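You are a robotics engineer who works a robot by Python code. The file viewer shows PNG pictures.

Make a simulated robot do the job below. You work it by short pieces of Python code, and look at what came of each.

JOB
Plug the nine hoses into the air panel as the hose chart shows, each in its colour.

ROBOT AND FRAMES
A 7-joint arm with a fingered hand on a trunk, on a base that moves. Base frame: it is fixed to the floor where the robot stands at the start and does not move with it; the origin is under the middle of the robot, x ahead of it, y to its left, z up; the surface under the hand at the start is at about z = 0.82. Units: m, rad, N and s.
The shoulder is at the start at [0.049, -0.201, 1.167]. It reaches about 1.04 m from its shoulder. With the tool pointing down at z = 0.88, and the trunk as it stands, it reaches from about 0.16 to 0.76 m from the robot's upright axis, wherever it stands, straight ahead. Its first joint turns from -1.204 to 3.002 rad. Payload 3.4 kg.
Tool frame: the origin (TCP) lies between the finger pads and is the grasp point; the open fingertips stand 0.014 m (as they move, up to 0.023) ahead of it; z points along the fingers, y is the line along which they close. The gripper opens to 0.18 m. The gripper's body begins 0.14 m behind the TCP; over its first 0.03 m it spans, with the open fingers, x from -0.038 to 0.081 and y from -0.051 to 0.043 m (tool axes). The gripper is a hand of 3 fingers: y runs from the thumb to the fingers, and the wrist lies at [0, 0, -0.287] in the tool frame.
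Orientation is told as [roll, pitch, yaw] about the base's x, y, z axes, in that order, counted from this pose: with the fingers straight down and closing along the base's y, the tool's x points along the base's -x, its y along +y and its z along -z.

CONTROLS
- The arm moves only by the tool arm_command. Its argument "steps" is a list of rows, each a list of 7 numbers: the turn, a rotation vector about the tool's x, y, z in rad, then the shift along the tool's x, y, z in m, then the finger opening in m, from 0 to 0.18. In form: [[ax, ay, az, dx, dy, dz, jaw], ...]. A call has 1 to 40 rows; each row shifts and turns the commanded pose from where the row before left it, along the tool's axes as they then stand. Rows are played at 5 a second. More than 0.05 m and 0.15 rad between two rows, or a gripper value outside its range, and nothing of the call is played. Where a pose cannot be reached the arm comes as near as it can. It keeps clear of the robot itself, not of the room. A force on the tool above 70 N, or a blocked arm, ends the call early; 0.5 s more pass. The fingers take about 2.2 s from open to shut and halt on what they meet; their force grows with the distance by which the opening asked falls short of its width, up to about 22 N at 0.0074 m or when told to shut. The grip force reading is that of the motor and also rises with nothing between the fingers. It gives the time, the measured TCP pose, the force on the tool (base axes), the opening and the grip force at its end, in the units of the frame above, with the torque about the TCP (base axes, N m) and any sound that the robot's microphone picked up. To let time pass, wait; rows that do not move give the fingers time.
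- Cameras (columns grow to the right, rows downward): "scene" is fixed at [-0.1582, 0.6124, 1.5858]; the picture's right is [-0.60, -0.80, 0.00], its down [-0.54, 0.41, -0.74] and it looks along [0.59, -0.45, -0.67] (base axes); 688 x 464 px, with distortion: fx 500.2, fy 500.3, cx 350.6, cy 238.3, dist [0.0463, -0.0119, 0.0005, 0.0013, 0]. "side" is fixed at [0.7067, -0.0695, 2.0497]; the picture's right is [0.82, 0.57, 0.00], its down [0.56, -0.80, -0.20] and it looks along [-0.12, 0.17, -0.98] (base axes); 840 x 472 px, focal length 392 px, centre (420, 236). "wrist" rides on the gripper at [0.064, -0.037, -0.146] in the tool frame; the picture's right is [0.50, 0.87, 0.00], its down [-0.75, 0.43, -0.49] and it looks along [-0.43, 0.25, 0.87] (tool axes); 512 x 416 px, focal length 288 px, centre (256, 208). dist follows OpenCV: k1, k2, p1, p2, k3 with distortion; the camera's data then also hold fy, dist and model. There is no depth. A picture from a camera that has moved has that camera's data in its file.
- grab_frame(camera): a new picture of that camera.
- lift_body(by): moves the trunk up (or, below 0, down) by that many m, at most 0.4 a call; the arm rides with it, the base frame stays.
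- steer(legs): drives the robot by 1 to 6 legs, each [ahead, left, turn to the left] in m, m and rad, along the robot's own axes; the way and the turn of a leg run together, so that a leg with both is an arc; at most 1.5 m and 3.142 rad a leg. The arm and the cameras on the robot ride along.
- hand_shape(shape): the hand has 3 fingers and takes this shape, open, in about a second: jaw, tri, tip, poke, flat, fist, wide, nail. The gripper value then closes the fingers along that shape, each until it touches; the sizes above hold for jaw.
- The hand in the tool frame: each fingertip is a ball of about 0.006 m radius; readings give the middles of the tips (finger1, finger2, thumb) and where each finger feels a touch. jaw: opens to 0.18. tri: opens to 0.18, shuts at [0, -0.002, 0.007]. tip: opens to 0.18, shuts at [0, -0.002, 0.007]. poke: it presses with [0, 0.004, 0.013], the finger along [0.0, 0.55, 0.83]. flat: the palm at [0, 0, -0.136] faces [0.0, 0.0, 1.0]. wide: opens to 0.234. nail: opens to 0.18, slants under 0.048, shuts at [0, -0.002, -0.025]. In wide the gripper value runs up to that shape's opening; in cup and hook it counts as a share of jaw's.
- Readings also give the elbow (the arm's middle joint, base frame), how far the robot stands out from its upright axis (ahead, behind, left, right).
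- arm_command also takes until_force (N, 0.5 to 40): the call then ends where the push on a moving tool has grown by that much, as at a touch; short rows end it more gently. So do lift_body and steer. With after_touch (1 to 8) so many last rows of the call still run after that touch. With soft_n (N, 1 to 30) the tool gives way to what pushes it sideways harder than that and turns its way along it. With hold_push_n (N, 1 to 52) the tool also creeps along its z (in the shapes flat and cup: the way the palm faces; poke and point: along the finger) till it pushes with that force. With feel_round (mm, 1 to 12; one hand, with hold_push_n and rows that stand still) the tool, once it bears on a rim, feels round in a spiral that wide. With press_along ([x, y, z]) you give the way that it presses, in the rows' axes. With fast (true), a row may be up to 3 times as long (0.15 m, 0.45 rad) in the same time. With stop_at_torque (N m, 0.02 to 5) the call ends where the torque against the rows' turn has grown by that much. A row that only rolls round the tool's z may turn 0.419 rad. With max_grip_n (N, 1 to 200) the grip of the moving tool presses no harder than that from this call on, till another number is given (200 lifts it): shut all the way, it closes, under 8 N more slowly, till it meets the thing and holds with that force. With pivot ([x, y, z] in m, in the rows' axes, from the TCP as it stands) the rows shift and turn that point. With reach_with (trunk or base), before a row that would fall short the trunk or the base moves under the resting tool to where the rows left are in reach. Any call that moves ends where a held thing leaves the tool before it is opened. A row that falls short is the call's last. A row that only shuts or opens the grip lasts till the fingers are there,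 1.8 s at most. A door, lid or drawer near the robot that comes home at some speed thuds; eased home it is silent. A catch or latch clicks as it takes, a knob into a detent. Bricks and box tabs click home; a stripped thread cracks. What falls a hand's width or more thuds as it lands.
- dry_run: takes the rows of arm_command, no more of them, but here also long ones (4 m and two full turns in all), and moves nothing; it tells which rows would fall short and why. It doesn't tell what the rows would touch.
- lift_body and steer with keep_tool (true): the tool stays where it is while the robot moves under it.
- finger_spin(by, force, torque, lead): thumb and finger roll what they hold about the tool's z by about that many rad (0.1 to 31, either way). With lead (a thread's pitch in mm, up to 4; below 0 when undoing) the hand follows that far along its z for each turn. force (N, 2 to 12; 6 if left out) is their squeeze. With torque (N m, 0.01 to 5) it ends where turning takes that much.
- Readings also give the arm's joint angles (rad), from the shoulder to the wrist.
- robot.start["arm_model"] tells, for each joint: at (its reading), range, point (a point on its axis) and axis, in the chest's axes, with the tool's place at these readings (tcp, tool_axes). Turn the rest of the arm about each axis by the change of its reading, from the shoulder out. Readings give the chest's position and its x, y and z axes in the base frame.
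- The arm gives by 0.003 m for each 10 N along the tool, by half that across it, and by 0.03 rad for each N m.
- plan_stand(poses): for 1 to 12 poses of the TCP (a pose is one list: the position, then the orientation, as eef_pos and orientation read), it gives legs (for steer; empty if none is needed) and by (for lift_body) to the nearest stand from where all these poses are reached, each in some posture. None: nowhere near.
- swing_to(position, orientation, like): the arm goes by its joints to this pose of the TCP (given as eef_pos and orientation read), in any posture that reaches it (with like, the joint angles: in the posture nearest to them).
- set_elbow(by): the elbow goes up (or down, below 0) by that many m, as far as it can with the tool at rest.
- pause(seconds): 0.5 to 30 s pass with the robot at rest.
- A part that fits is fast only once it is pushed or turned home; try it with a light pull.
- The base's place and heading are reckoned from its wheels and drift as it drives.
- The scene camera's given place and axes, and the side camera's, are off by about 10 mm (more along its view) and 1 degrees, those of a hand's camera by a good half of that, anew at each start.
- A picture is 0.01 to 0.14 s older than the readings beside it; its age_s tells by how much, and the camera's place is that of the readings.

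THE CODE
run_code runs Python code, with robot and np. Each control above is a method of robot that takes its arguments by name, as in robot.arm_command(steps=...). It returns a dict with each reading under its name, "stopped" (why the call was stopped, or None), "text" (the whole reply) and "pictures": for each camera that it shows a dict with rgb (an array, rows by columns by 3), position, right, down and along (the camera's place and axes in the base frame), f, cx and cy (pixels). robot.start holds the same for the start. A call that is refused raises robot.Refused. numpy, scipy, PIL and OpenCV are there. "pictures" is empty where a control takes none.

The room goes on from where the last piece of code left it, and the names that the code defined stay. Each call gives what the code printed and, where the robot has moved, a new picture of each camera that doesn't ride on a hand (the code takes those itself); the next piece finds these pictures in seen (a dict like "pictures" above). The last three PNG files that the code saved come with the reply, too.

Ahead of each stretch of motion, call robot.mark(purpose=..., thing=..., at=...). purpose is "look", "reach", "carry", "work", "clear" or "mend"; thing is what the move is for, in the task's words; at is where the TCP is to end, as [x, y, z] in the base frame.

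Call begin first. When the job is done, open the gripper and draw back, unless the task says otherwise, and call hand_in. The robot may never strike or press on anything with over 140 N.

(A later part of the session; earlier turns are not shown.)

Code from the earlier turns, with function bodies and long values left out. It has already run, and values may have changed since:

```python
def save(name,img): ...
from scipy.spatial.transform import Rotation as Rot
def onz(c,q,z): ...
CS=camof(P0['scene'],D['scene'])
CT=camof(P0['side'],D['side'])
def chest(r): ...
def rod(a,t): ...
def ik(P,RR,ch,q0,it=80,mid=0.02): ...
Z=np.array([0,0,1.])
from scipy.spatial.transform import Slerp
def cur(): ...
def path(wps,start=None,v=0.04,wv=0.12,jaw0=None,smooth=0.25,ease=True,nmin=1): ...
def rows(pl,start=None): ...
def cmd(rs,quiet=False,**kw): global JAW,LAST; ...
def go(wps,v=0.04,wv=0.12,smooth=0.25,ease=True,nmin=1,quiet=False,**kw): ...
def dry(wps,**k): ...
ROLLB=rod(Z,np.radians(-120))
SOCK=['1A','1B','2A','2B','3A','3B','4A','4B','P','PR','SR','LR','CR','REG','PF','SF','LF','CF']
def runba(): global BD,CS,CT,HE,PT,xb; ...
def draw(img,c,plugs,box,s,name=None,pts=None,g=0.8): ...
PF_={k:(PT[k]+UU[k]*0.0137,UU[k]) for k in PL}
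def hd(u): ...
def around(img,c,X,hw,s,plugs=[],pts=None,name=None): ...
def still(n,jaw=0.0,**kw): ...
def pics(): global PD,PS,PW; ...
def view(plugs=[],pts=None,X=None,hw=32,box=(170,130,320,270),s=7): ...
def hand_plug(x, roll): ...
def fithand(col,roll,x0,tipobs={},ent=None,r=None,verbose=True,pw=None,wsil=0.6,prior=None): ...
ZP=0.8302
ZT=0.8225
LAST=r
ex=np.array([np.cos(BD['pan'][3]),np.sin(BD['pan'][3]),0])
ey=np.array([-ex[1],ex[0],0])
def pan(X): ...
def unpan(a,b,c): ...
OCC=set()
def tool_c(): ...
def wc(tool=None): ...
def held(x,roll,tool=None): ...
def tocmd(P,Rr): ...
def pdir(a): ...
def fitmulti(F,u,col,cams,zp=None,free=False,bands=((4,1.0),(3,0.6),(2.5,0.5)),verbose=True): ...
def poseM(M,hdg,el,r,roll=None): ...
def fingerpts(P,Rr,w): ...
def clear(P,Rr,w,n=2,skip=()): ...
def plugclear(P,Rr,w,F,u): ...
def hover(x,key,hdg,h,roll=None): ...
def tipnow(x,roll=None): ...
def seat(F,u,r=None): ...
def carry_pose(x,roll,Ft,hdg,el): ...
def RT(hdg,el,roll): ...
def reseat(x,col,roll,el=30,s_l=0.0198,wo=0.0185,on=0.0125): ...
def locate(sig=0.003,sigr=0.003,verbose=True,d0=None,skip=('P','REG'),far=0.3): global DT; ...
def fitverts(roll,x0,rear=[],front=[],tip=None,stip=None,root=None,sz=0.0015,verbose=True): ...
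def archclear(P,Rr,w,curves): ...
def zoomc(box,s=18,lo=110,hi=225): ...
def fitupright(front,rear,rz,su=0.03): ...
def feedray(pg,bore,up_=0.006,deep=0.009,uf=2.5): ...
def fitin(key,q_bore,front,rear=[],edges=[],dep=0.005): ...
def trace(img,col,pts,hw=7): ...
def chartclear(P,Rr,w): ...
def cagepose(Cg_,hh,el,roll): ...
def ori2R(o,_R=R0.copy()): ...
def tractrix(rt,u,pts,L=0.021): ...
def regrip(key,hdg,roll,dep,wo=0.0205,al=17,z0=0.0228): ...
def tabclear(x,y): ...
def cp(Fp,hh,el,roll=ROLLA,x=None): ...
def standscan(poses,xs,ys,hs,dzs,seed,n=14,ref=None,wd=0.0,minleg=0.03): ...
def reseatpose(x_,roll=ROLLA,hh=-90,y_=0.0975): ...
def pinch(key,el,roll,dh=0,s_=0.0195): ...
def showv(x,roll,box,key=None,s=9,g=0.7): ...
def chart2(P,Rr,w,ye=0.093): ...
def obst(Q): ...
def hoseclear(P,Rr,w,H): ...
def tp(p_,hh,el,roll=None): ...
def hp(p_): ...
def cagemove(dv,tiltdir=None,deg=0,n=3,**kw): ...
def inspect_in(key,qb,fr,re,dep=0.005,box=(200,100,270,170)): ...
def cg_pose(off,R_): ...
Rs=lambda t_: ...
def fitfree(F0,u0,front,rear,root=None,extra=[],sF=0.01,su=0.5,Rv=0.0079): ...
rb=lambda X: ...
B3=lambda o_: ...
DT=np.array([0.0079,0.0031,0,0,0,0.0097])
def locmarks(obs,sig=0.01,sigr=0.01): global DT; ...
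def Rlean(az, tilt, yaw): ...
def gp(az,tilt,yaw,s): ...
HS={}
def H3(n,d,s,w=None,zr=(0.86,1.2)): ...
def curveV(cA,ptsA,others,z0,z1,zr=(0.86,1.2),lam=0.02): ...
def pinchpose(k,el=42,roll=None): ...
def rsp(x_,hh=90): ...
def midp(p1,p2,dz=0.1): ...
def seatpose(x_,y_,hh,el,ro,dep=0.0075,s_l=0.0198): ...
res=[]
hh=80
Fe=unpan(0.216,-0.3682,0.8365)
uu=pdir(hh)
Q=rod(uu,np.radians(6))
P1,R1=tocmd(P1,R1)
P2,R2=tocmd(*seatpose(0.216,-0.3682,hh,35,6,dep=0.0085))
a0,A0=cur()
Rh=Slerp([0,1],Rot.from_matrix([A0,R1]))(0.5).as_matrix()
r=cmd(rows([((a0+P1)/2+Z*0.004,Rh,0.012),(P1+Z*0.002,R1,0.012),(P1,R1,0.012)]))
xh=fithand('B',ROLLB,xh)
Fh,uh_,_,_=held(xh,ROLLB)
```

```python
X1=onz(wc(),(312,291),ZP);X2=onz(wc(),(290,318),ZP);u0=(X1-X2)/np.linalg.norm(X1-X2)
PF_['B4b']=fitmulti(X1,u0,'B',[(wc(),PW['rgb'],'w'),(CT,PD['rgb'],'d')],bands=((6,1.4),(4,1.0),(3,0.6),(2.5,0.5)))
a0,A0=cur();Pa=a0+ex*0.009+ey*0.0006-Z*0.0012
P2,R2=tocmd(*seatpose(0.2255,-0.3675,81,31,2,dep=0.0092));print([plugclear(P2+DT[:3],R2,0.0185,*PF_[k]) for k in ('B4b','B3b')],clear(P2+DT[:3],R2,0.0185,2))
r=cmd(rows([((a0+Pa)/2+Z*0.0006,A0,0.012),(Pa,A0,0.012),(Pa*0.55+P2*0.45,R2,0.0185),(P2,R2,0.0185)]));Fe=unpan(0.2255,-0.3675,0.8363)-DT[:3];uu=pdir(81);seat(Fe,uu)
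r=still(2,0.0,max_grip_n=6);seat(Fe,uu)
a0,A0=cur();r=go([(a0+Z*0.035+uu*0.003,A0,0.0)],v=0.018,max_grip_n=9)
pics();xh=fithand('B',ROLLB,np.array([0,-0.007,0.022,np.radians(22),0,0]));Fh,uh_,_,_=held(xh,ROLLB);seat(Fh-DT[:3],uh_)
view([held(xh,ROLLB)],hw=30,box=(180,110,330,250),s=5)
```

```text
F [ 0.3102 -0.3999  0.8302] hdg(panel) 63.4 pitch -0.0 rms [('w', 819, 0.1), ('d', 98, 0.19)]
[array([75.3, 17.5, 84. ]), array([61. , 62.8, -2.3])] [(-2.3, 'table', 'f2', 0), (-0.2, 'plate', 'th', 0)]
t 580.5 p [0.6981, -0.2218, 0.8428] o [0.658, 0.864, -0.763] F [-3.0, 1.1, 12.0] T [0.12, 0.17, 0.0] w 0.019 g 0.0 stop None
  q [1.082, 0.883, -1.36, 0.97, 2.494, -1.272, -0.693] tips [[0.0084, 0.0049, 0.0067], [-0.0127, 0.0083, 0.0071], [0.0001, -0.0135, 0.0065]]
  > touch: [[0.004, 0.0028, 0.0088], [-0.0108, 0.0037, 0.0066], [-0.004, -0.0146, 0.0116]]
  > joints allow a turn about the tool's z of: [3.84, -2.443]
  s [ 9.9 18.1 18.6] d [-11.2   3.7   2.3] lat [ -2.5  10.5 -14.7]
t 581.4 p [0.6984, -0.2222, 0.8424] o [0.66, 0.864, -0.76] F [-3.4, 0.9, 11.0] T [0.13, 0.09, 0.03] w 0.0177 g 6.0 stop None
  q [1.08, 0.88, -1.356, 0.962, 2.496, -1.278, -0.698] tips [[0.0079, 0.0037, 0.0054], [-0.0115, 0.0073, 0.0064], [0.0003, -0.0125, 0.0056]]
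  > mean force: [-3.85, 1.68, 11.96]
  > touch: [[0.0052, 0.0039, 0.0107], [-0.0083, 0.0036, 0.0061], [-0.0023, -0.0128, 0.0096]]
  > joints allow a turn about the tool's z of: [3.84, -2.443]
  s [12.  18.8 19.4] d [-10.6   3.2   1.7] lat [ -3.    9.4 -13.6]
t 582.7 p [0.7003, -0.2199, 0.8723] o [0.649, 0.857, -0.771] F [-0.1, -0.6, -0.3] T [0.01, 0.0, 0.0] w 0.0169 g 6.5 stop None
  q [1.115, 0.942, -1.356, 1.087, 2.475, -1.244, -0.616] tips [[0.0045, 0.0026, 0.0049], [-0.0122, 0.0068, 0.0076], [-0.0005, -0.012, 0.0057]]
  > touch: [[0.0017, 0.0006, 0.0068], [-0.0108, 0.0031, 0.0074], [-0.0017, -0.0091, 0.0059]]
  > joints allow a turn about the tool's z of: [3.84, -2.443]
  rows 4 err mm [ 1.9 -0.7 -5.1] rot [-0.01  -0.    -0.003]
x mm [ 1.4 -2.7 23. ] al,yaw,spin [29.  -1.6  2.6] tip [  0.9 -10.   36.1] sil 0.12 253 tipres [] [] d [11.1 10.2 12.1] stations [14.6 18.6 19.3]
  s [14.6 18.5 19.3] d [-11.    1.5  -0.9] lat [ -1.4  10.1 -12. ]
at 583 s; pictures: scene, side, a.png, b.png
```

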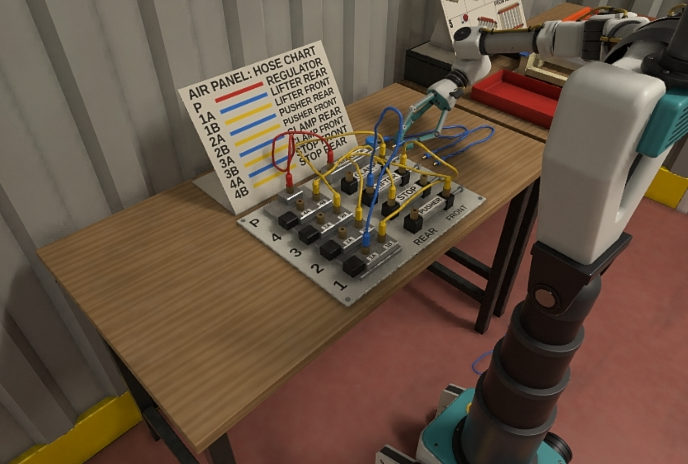

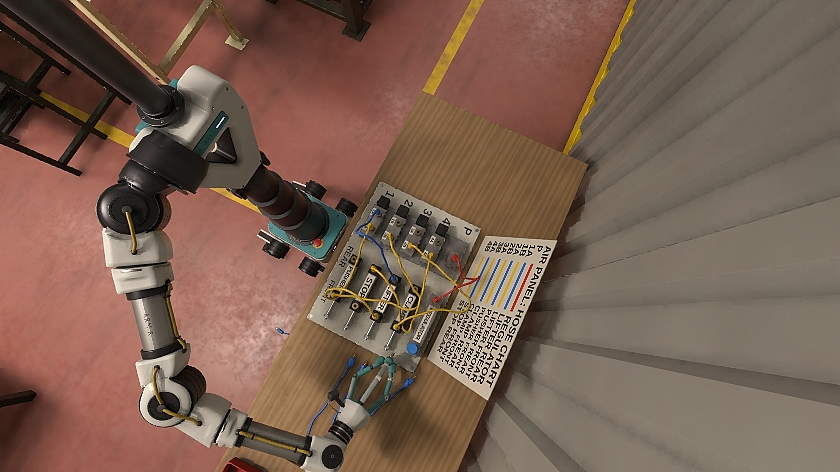

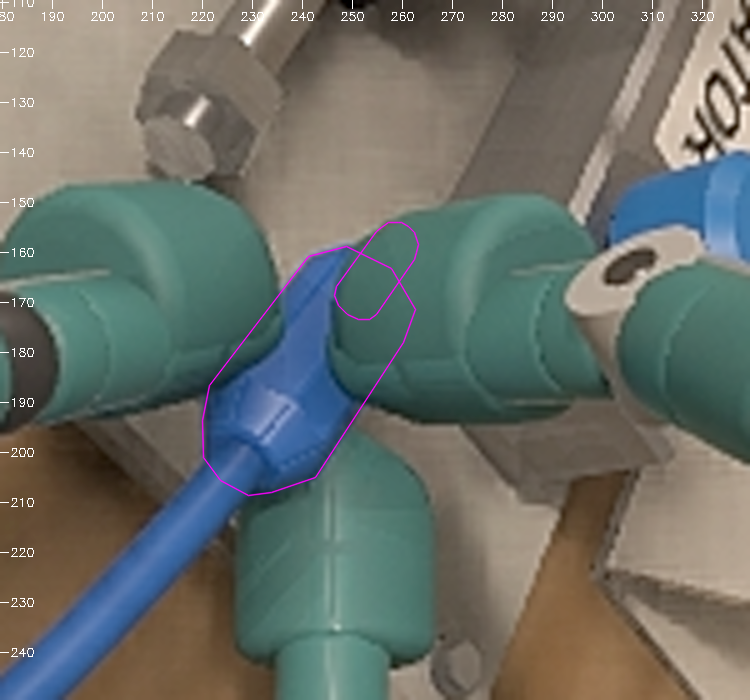

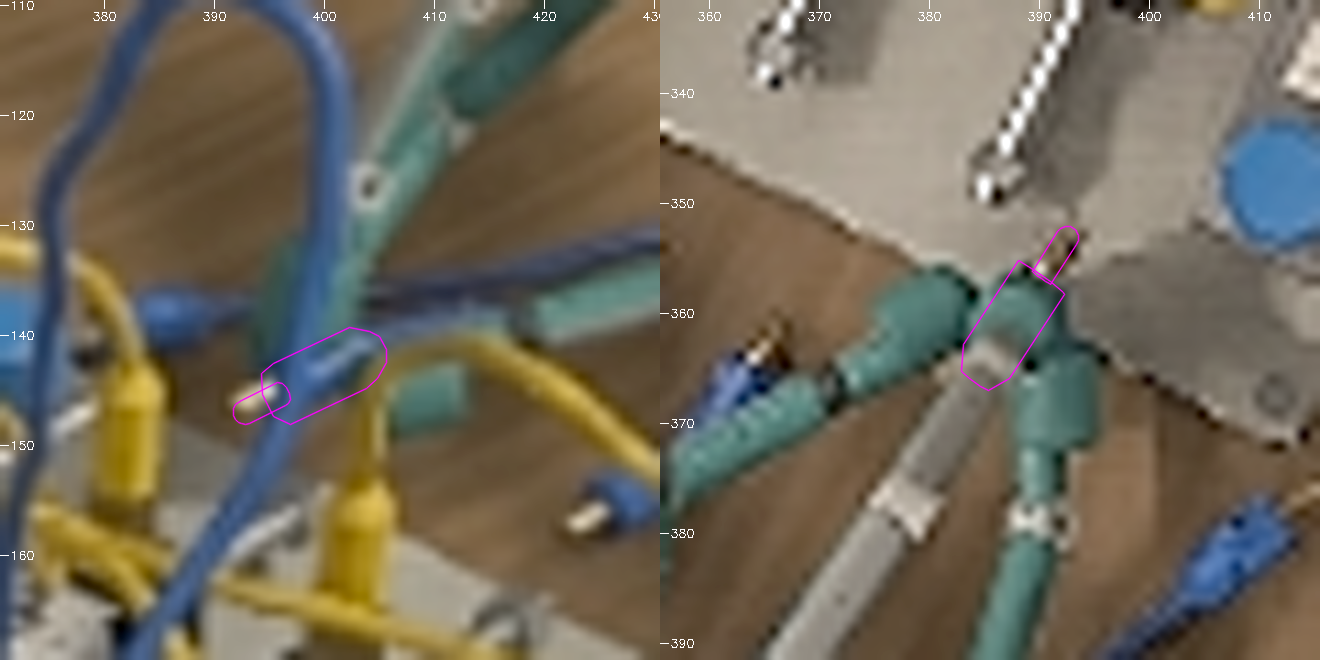

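```python
hh=89;uu=pdir(hh);Fe=unpan(0.231,-0.3697,0.8365)
P1,R1=carry_pose(xh,ROLLB,Fe+Z*0.0008,hh,30)
P2,R2=tocmd(*seatpose(0.231,-0.3697,hh,30,0,dep=0.0095));print([plugclear(P2+DT[:3],R2,0.0185,*PF_[k]) for k in ('B4b','B3b')],clear(P2+DT[:3],R2,0.0185,2))
robot.mark(purpose='mend',thing='seat the grip on the blue plug again at the plate edge',at=[float(v) for v in P2])
r=go([(P1,R1,0.012)],v=0.014,max_grip_n=4);print([l for l in r['text'].split('\n') if 'touch' in l])
pics();xh=fithand('B',ROLLB,xh);Fh,uh_,_,_=held(xh,ROLLB);seat(Fh-DT[:3],uh_);print(pan(Fh).round(4),'hdg',round(hd(uh_)-hd(ex)),'pitch',round(np.degrees(np.arcsin(uh_[2]))))
draw(PW['rgb'],wc(),[held(xh,ROLLB),PF_['B4b'],PF_['B3b']],(100,40,340,300),4,'a.png',[unpan(v,-0.3795,0.829) for v in np.arange(-0.05,0.31,0.02)]+[PT['s3']])
```

```text
[array([68.6,  3.3, 74.6]), array([65. , 70.9,  8.6])] [(-2.1, 'table', 'f2', 0), (4.2, 'plate', 'th', 0)]
t 584.3 p [0.7096, -0.2248, 0.846] o [0.723, 0.853, -0.571] F [-0.6, -0.6, -0.1] T [0.02, 0.0, 0.0] w 0.0181 g 2.9 stop None
  q [1.114, 0.702, -1.281, 0.623, 2.412, -1.541, -0.86] tips [[0.0072, 0.0024, 0.0067], [-0.0129, 0.0067, 0.0072], [-0.0002, -0.014, 0.0054]]
  > touch: [[0.0032, 0.0002, 0.0087], [-0.0109, 0.0023, 0.0073], [-0.0046, -0.0104, 0.0051]]
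  > joints allow a turn about the tool's z of: [4.014, -2.269]
  rows 4 err mm [ 1.5 -1.  -0.7] rot [0.008 0.001 0.004]
['touch: [[0.0032, 0.0002, 0.0087], [-0.0109, 0.0023, 0.0073], [-0.0046, -0.0104, 0.0051]]']
x mm [ 1.5 -2.6 21.8] al,yaw,spin [26.7  1.6 12. ] tip [ 1.9 -9.3 35.2] sil 0.08 295 tipres [] [] d [11.5 11.5 13.1] stations [11.4 17.4 19.4]
  s [11.4 17.4 19.4] d [-11.1   2.7   1.4] lat [ -2.8  11.2 -13. ]
[ 0.2324 -0.372   0.8373] hdg 88 pitch -3
at 584 s; pictures: scene, side, a.png
```

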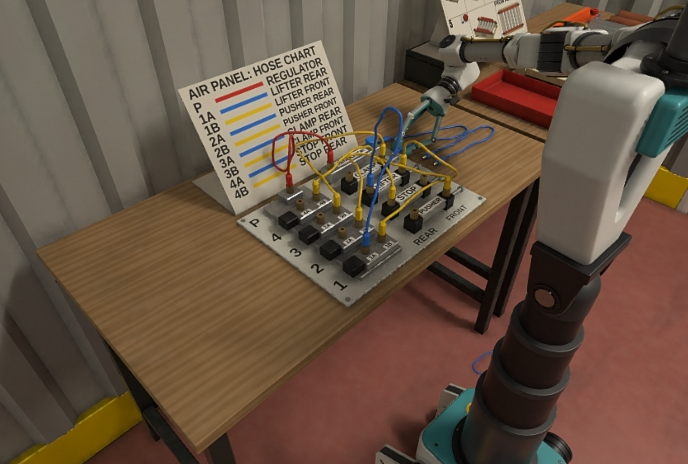

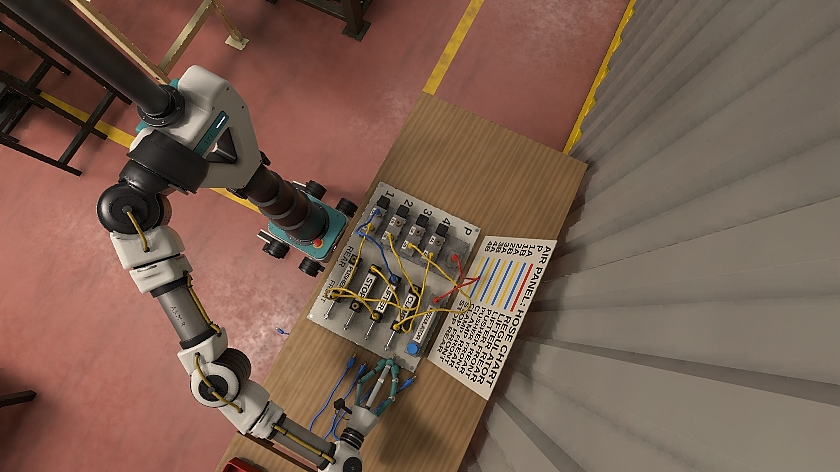

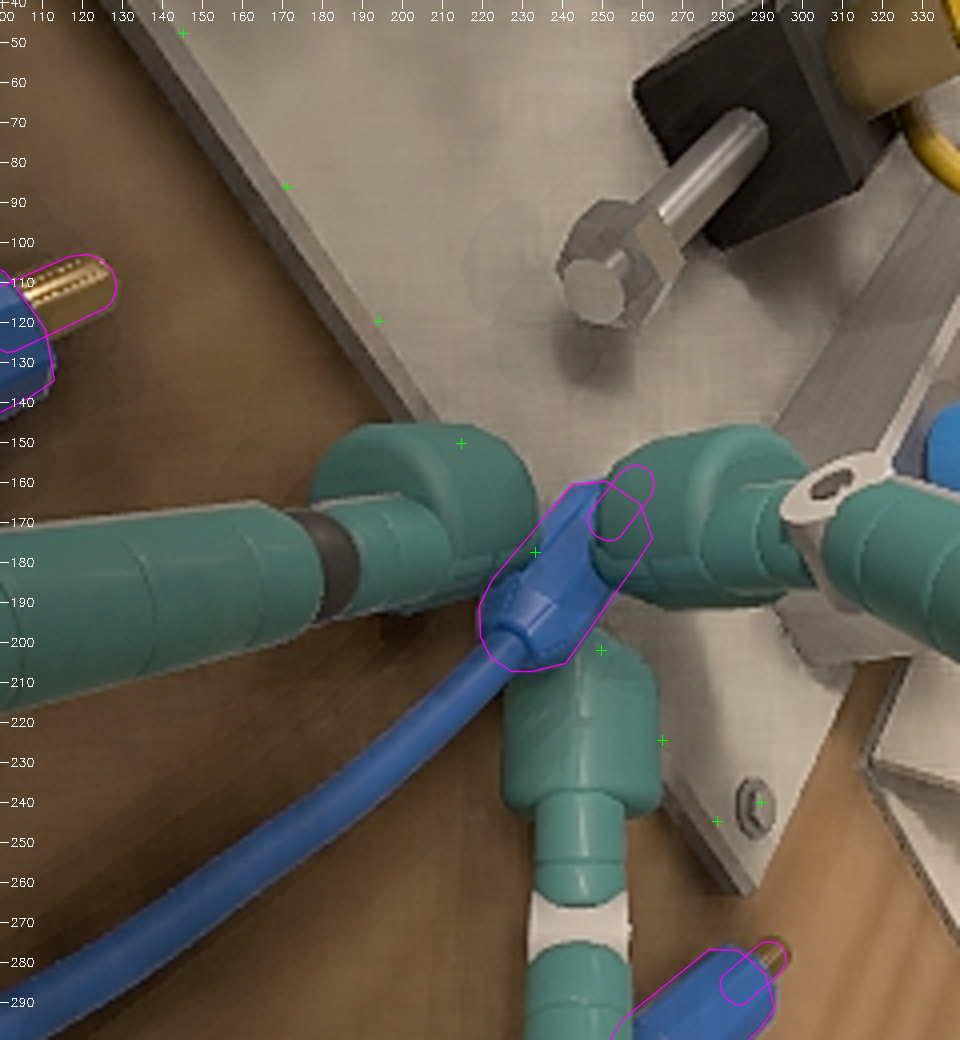

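```python
xh=reseat(xh,'B',ROLLB,on=0.0112)
```

```text
sunk F [-1.4, -1.4, 6.1]
  s [12.3 22.7 23.6] d [-9.6  9.6  8.3] lat [ -1.8  13.1 -13.3]
  s [10.3 21.7 24.1] d [-11.2   7.6   9.3] lat [ -0.8   7.4 -13.5]
['touch: [[0.0103, 0.005, 0.009], [-0.006, 0.0058, 0.0108], [0.0009, -0.0113, 0.0032]]'] [[0.014, 0.0074, 0.0075], [-0.0091, 0.0035, 0.0071], [-0.001, -0.0159, 0.006]]
x mm [ 1.  -8.1 23.6] al,yaw,spin [18.6  7.8  5.9] tip [  3.1 -12.8  37.7] sil 0.1 319 tipres [] [] d [11.6 10.6 13.6] stations [14.5 18.5 23. ]
  s [14.5 18.5 23. ] d [-11.6   6.8   9.3] lat [ -0.6   8.2 -10. ]
[[0.0132, 0.0062, 0.0064], [-0.0073, 0.0032, 0.0074], [-0.0002, -0.0142, 0.0062]] 6.1 ['touch: [[0.0097, 0.0039, 0.0089], [-0.0039, 0.0025, 0.0062], [0.0012, -0.0099, 0.0039]]']
at 589 s; pictures: scene, side, a.png, b.png
```

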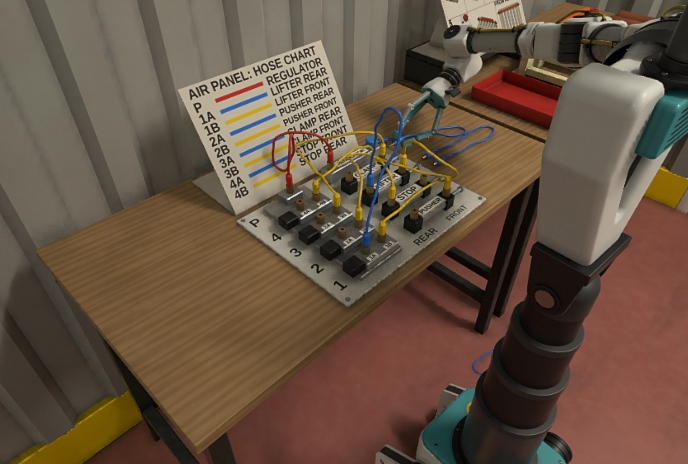

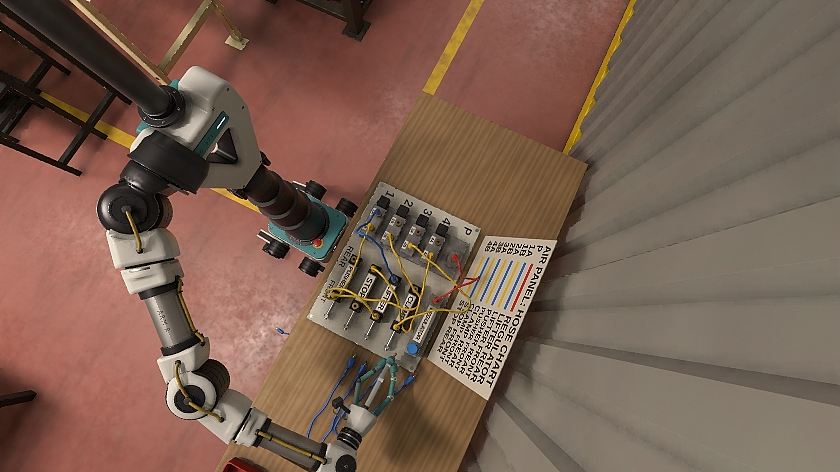

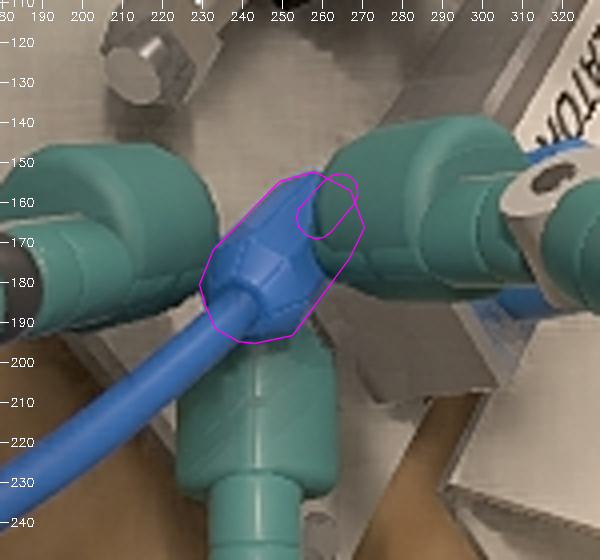

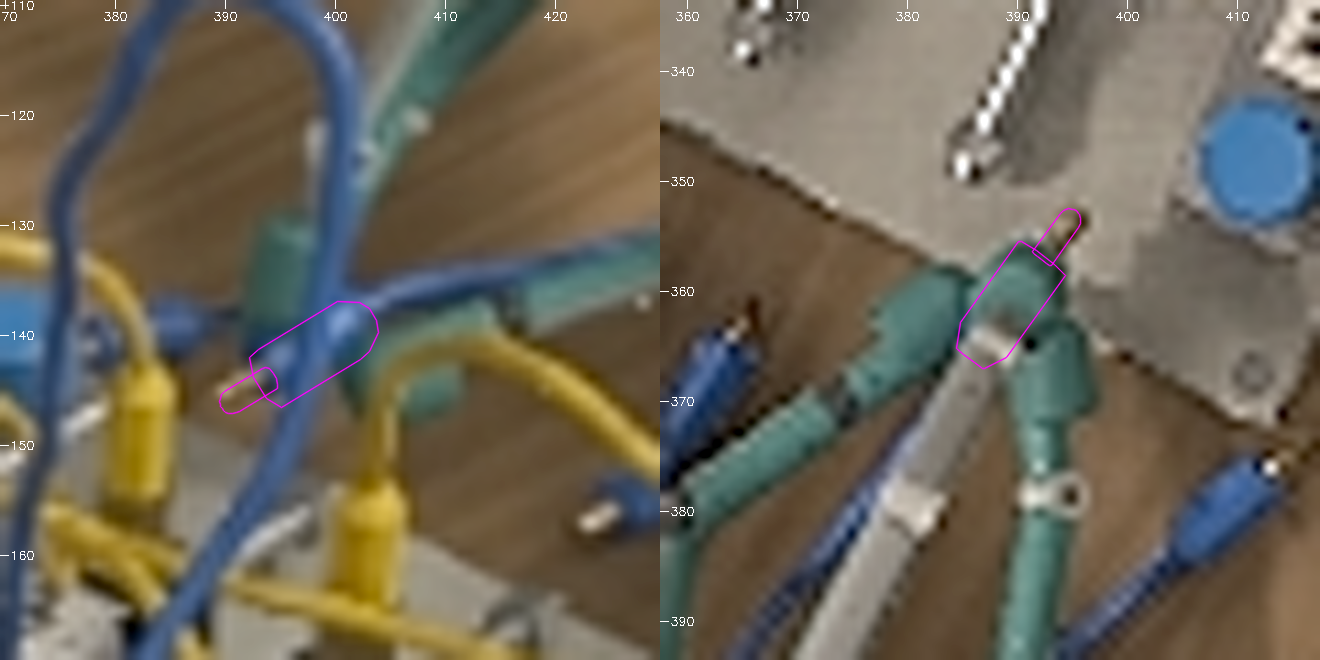

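```python
hdg=70;Ph,Rhv=tocmd(*hover(xh,'CR',hdg,0.015,ROLLB));a0,A0=cur()
SL=Slerp([0,1],Rot.from_matrix([A0,Rhv]));off=pdir(80)*0.018
w=[(unpan(0.225,-0.36,0.965),SL(0.3).as_matrix(),0),(unpan(0.21,-0.26,1.035),SL(0.7).as_matrix(),0),(Ph+off+Z*0.085-ey*0.01,Rhv,0),(Ph+off+Z*0.018,Rhv,0),(Ph+off*0.3+Z*0.003,Rhv,0),(Ph,Rhv,0)]
r=dry(w,v=0.028,wv=0.1);assert 'every row' in r['text']
for p_,R_,j in path(w,v=0.028,wv=0.1): print(pan(p_).round(3),pan(p_+DT[:3]+R_@(hand_plug(xh,ROLLB)[0]+hand_plug(xh,ROLLB)[1]*0.015)).round(3),clear(p_+DT[:3],R_,0.014,1),archclear(p_+DT[:3],R_,0.014,HS))
robot.mark(purpose='carry',thing='blue hose plug to socket CR',at=[float(v_) for v_ in Ph])
r=go(w,v=0.028,wv=0.1);print([l for l in r['text'].split('\n') if 'touch' in l])
pics();locate(sig=0.003,sigr=0.004)
showv(xh,ROLLB,(215,130,290,210),'CR',s=8);zoomc((224,140,274,205),s=12,lo=80,hi=230);draw(PW['rgb'],wc(),[],(0,0,512,416),2,'c.png',[PT[k] for k in SOCK if k not in OCC])
```

```text
20 every row is in reach
fingertips at the last pose, as now bent (base frame): [[0.651, 0.012, 0.929], [0.656, -0.007, 0.934], [0.638, -0.006, 0.938]]
[ 0.23  -0.381  0.88 ] [ 0.234 -0.347  0.87 ] [(30.8, 'rod3', 'th', 0)] (0.083, '4B', 0)
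[ 0.229 -0.377  0.897] [ 0.233 -0.343  0.885] [(40.0, 'rod3', 'th', 0)] (0.081, '4B', 0)
[ 0.228 -0.371  0.919] [ 0.232 -0.339  0.903] [(51.4, 'knob', 'f1', 0)] (0.083, '3B', 0)
[ 0.226 -0.366  0.941] [ 0.231 -0.335  0.921] [(57.3, 'knob', 'f2', 0)] (0.077, '3B', 0)
[ 0.225 -0.361  0.962] [ 0.229 -0.332  0.94 ] [(69.4, 'knob', 'f2', 0)] (0.075, '3B', 0)
[ 0.223 -0.345  0.975] [ 0.227 -0.318  0.95 ] [(70.4, 'CF', 'f1', 0)] (0.066, '3B', 0)
[ 0.22  -0.328  0.987] [ 0.224 -0.304  0.959] [(69.9, 'CF', 'th', 0)] (0.06, '3B', 0)
[ 0.218 -0.311  0.999] [ 0.221 -0.289  0.969] [(73.3, 'CF', 'th', 0)] (0.058, '3B', 0)
[ 0.215 -0.294  1.011] [ 0.217 -0.275  0.978] [(80.9, 'CF', 'f2', 0)] (0.059, '3B', 0)
[ 0.213 -0.277  1.023] [ 0.214 -0.261  0.988] [(91.0, 'CF', 'f2', 0)] (0.062, '3B', 0)
[ 0.21  -0.259  1.035] [ 0.211 -0.247  0.998] [(102.7, 'CF', 'f2', 0)] (0.068, '3B', 0)
[ 0.21  -0.234  1.033] [ 0.21  -0.225  0.995] [(104.2, 'CF', 'f2', 0)] (0.062, '3B', 24)
[ 0.21  -0.209  1.03 ] [ 0.209 -0.204  0.991] [(110.6, 'CF', 'f2', 0)] (0.063, '3B', 24)
[ 0.21  -0.184  1.028] [ 0.209 -0.182  0.988] [(108.9, 'REG', 'f1', 0)] (0.069, '2B', 0)
[ 0.21  -0.159  1.025] [ 0.208 -0.16   0.985] [(105.6, 'REG', 'f1', 0)] (0.061, '2B', 0)
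[ 0.21  -0.147  1.008] [ 0.207 -0.15   0.968] [(91.1, 'REG', 'f2', 0)] (0.045, '2B', 48)
[ 0.21  -0.143  0.982] [ 0.207 -0.146  0.942] [(69.6, 'REG', 'f2', 0)] (0.022, '2B', 48)
[ 0.21  -0.141  0.956] [ 0.207 -0.144  0.916] [(52.1, 'REG', 'f2', 1)] (0.004, '2B', 48)
[ 0.208 -0.151  0.944] [ 0.205 -0.154  0.904] [(43.1, 'CR', 'f1', 0)] (-0.007, '2B', 48)
[ 0.207 -0.158  0.94 ] [ 0.204 -0.16   0.899] [(38.2, 'CR', 'f1', 0)] (-0.004, '2B', 49)
t 593.7 p [0.6518, 0.0001, 0.9412] o [-0.28, -0.206, -1.197] F [0.2, -0.4, -0.2] T [0.02, 0.01, 0.01] w 0.015 g 6.2 stop None
  q [1.696, 0.192, -1.906, 1.4, 1.82, -1.616, 0.902] tips [[0.0092, 0.0063, 0.0066], [-0.0054, 0.0048, 0.0064], [-0.0004, -0.0161, 0.0065]]
  > touch: [[0.0075, 0.003, 0.0088], [-0.0024, 0.0019, 0.0054], [-0.0004, -0.0117, 0.0059]]
  > joints allow a turn about the tool's z of: [2.269, -3.84]
  rows 20 err mm [-0.   0.1  1.7] rot [ 0.002 -0.004 -0.001]
['touch: [[0.0075, 0.003, 0.0088], [-0.0024, 0.0019, 0.0054], [-0.0004, -0.0117, 0.0059]]']
no sockets
at 594 s; pictures: scene, side, a.png, b.png, c.png
```

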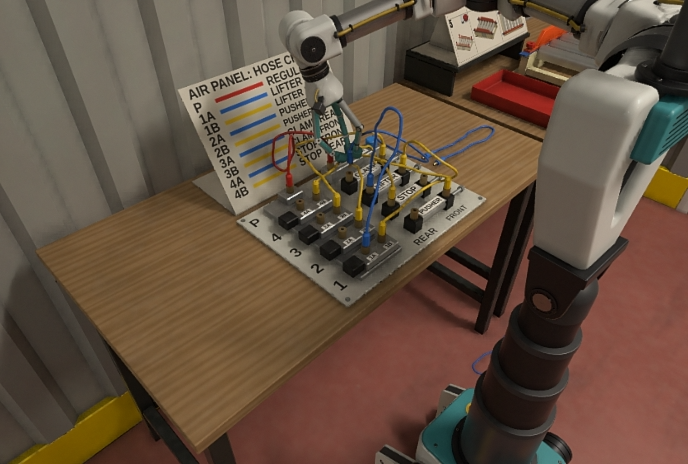

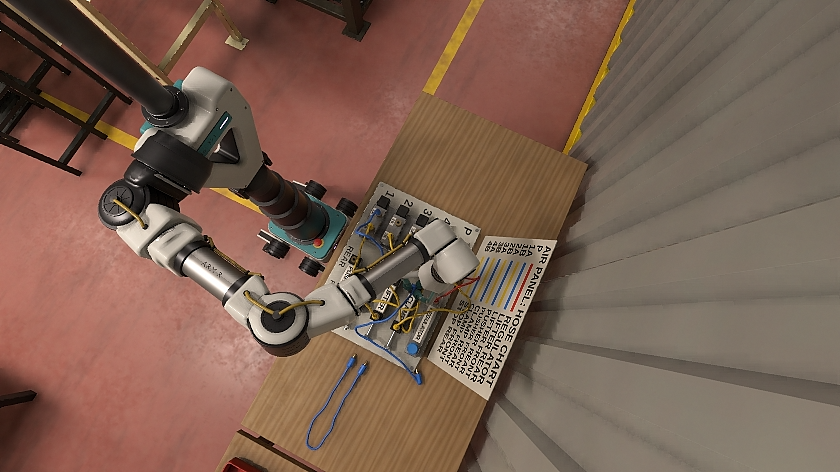

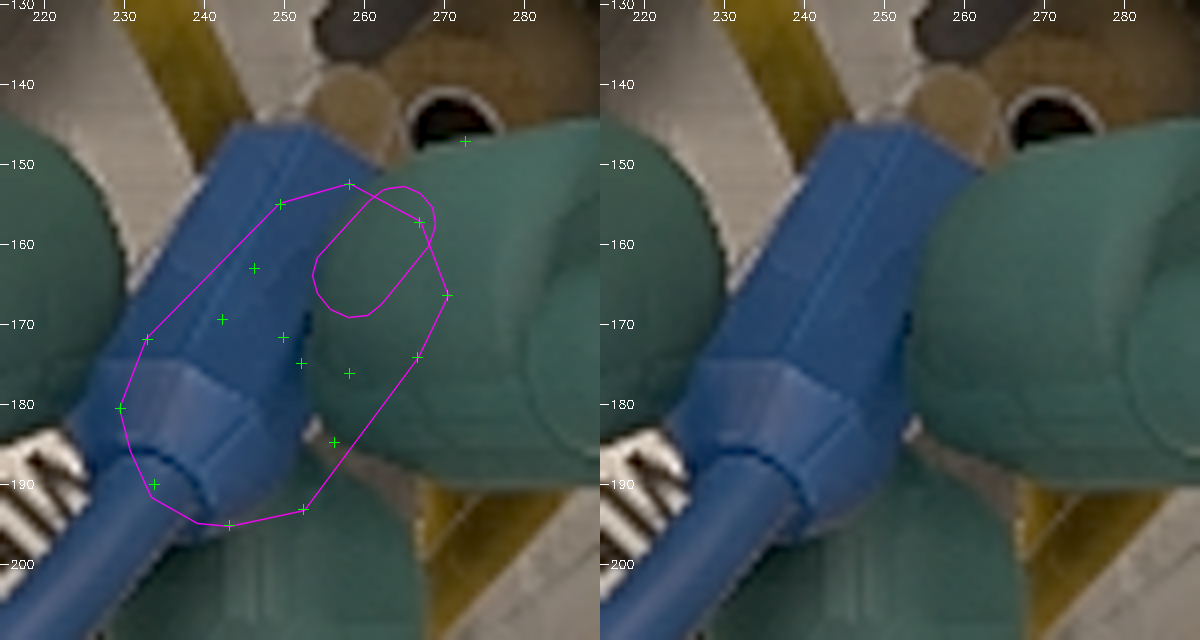

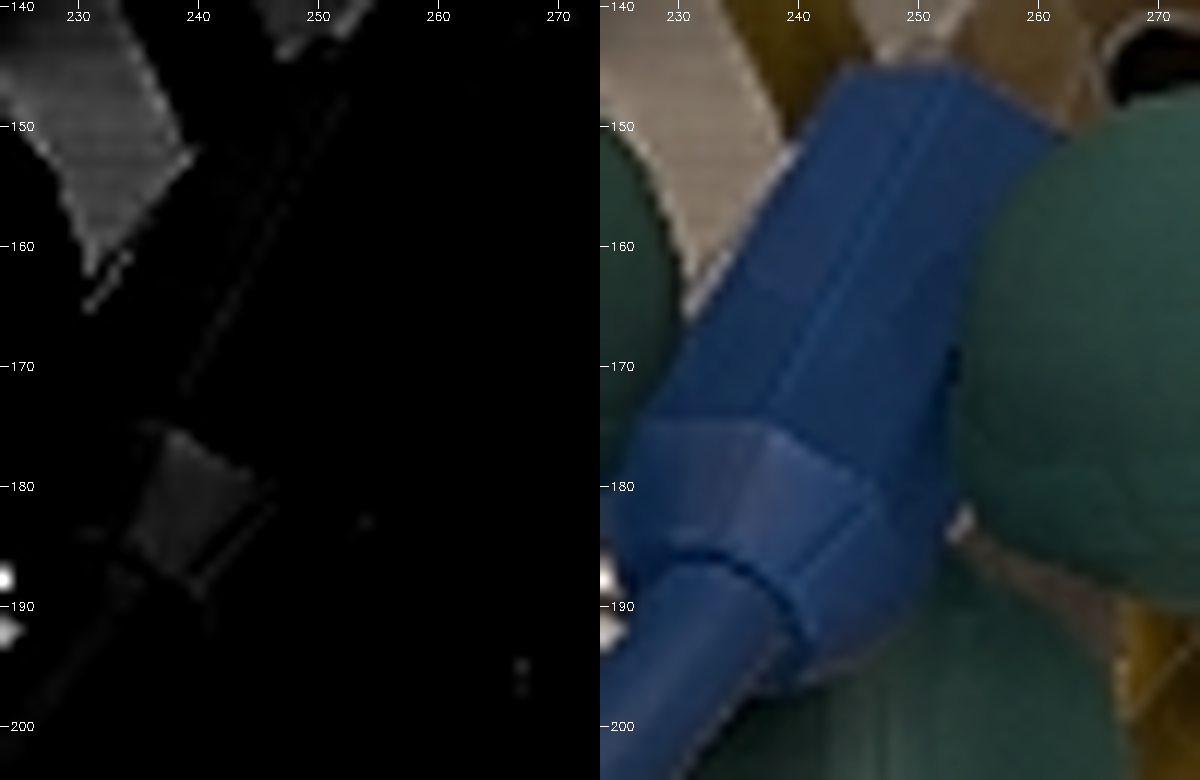

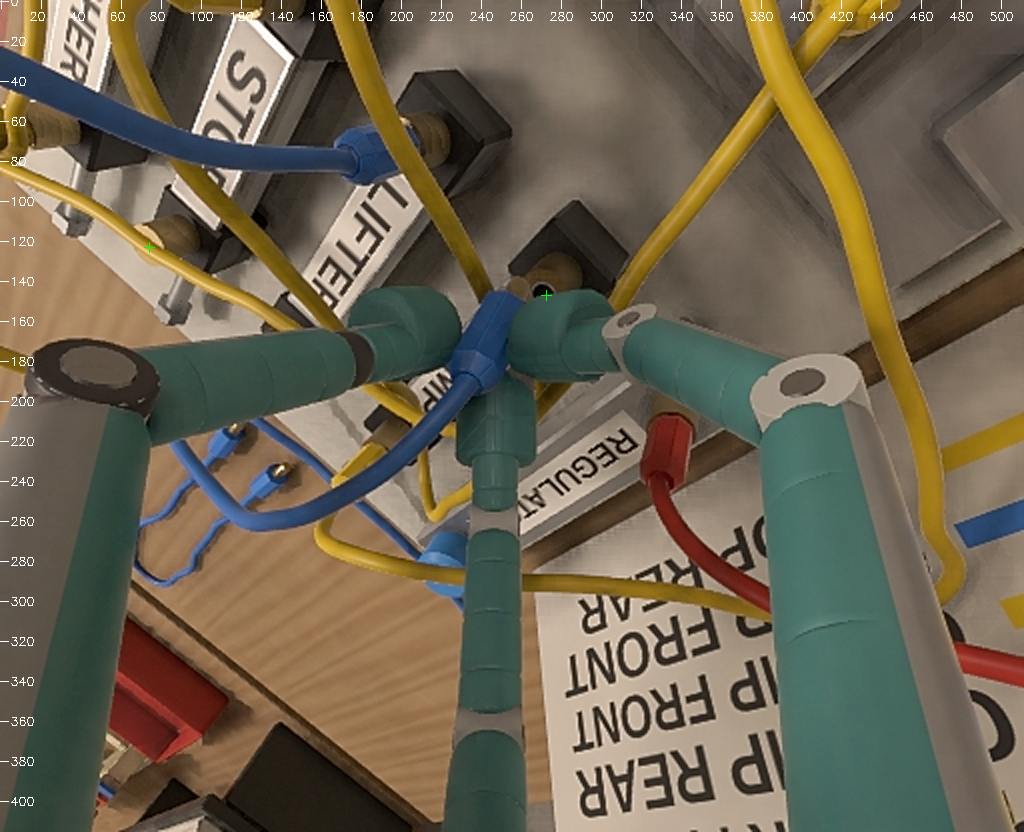

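```python
draw(PW['rgb'],wc(),[],(246,130,286,160),25,'b.png',g=0.6)
locmarks({'CR':(270.9,146.3)},sig=0.004,sigr=0.001)
xh=fitverts(ROLLB,xh,rear=[(227,174.6),(237.5,174.6),(246.3,180.7)],front=[(243.5,145.3),(253.2,144.7),(262,150.6)],root=(232.5,192.3),tip=(258.3,142.8),sz=0.003)
showv(xh,ROLLB,(215,130,290,210),'CR',s=8)
print('tip off',(1000*(pan(tipnow(xh))-pan(PT['CR']))).round(1),held(xh,ROLLB)[1])
save('c.png',around(PS['rgb'],CS,tipnow(xh),18,20,[held(xh,ROLLB)],[PT['CR']]))
```

```text
DT [ 1.1 -3.1 -0.   0.  -0.  -2.5] [[0.0, 0.0]]
x [-6.8 -8.1 21.8] [ 27.1  -7.8 -26.5] tip(tool) [17.3 -0.2 35. ] res [[0.2, -0.3, -0.7, -0.0, 0.6, 0.1], [0.3, -0.0, -0.4, 0.5, -0.6, 0.4], [0.2, -0.5], [], [-0.0, -0.4], [-0.0, -0.1, 1.1]] stations [13.1 20.1 20. ]
tip off [-8.4  7.4 20.3] [-0.2278  0.201  -0.9527]
at 594 s; pictures: b.png, a.png, c.png
```

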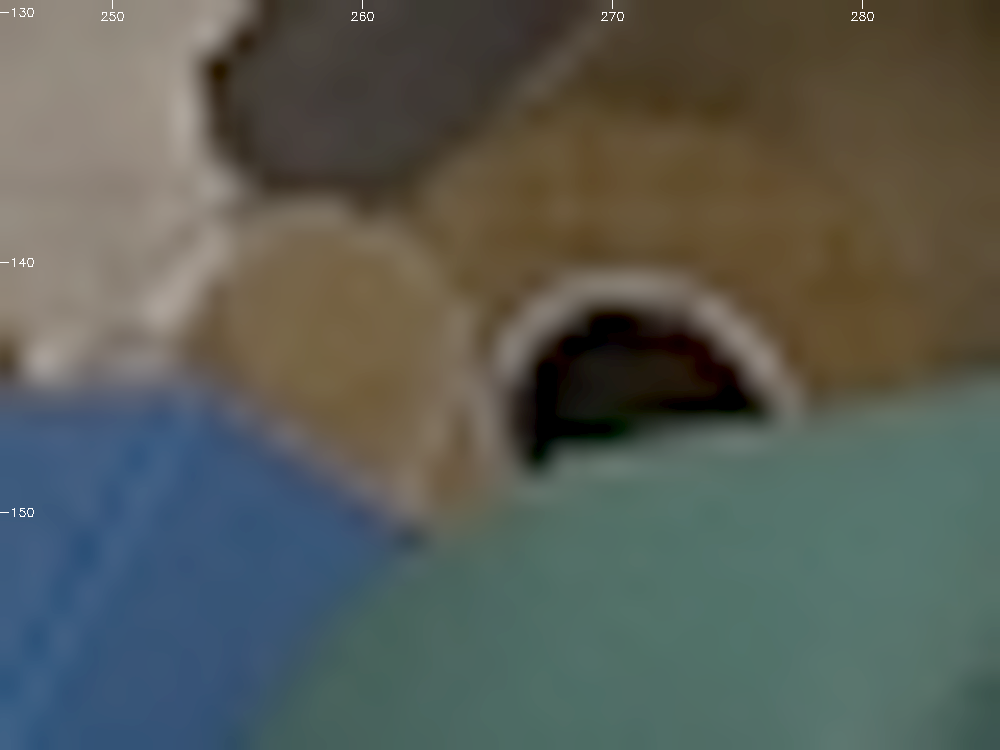

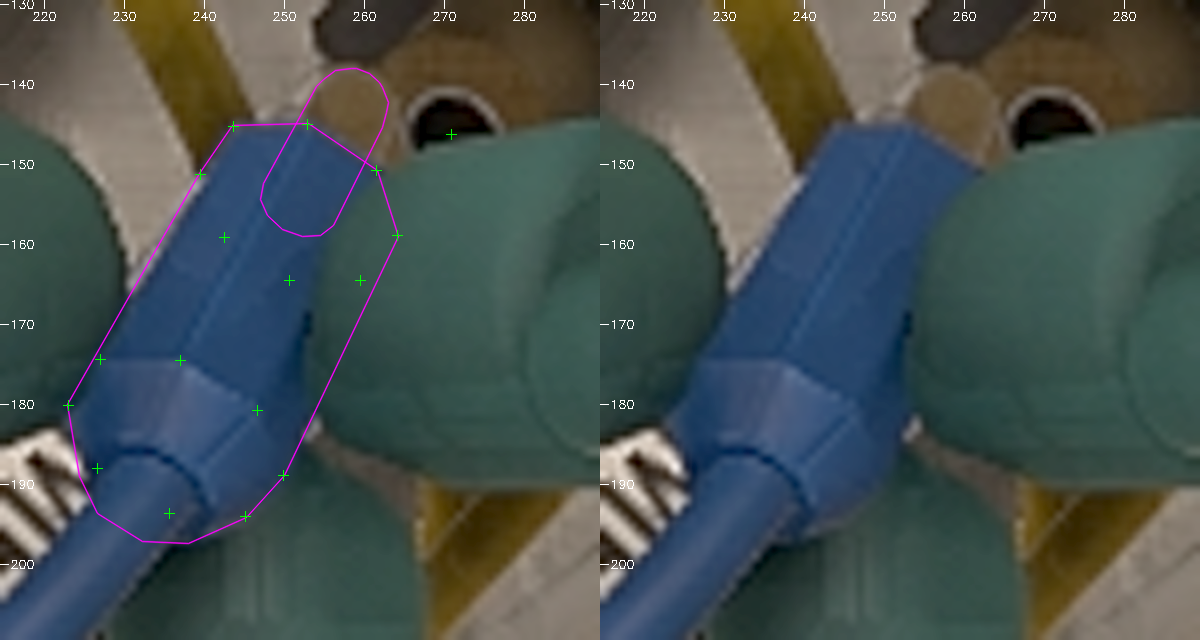

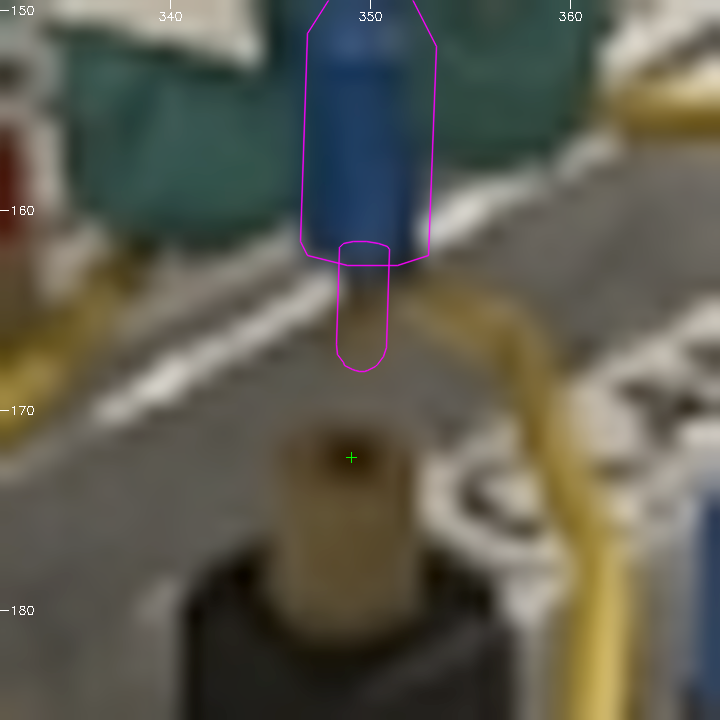

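```python
def cangles(x,roll,r=None):
    r=r or LAST;F,u,up=hand_plug(x,roll);e1=up-u*(up@u);e1/=np.linalg.norm(e1);e2=np.cross(u,e1);tp=np.array(r['fingertips'])-F
    a=np.degrees(np.arctan2(tp@e2,tp@e1))%360;s=np.sort(a);print('angles',a.round(),'gaps',np.diff(np.r_[s,s[0]+360]).round(),'stations',(-tp@u*1000).round(1))
cangles(xh,ROLLB)
for h in (55,65,75,85):
    P_,R_=hover(xh,'CR',h,-0.015);q,e,m,el=ik(*tocmd(P_,R_),chest(LAST),np.array(LAST['joint angles']))
    print(h,clear(P_,R_,0.014,2,skip=('CR',)),archclear(P_,R_,0.014,{n:v for n,v in HS.items() if n in('1A','P','3B')}),round(m,2),np.degrees(Rot.from_matrix(R_@tool_c()[1].T).magnitude()).round(),'lean az',round(hd(-R_[:,2])-hd(ex)),np.degrees(np.arccos(-R_[2,2])).round())
```

```text
angles [ 32. 101. 232.] gaps [ 70. 130. 160.] stations [13.1 20.1 20. ]
55 [(21.2, 'cyl3', 'f1', 0), (30.1, 'LR', 'th', 7)] (0.013, '3B', 14) 0.39 23.0 lean az 70 28.0
65 [(21.2, 'cyl3', 'f1', 0), (26.6, 'LR', 'th', 8)] (0.01, '3B', 14) 0.41 18.0 lean az 80 28.0
75 [(21.2, 'cyl3', 'f1', 0), (24.2, 'LR', 'th', 8)] (0.009, '3B', 14) 0.44 18.0 lean az 90 28.0
85 [(21.2, 'cyl3', 'f1', 0), (23.4, 'LR', 'th', 8)] (0.009, '3B', 14) 0.46 23.0 lean az 100 28.0
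at 594 s; pictures: none, as the robot has not moved
```

```python
hdg=68;Ph,Rhv=tocmd(*hover(xh,'CR',hdg,0.007,ROLLB))
r=go([(Ph,Rhv,0)],v=0.008,wv=0.08);print([l for l in r['text'].split('\n') if 'touch' in l])
pics();showv(xh,ROLLB,(215,120,290,210),'CR',s=8)
print('tip off',(1000*(pan(tipnow(xh))-pan(PT['CR']))).round(1),held(xh,ROLLB)[1])
save('b.png',around(PS['rgb'],CS,tipnow(xh),18,20,[held(xh,ROLLB)],[PT['CR']]))
```

```text
t 596.6 p [0.6534, 0.0024, 0.9301] o [-0.124, -0.479, -1.286] F [0.4, 0.6, -0.7] T [0.01, 0.03, -0.04] w 0.0166 g 6.2 stop None
  q [1.719, 0.087, -2.021, 1.491, 1.669, -1.635, 1.187] tips [[0.0097, 0.0038, 0.0061], [-0.0057, 0.0024, 0.0066], [-0.0003, -0.0168, 0.0059]]
  > touch: [[0.0081, 0.0015, 0.0083], [-0.0026, -0.0004, 0.0063], [-0.0006, -0.0129, 0.0058]]
  > joints allow a turn about the tool's z of: [1.92, -4.189]
  rows 6 err mm [ 0.9  0.8 -0.2] rot [-0.002  0.001 -0.002]
['touch: [[0.0081, 0.0015, 0.0083], [-0.0026, -0.0004, 0.0063], [-0.0006, -0.0129, 0.0058]]']
tip off [1.  0.6 6.8] [-0.0007 -0.0023 -1.    ]
at 597 s; pictures: scene, side, a.png, b.png
```

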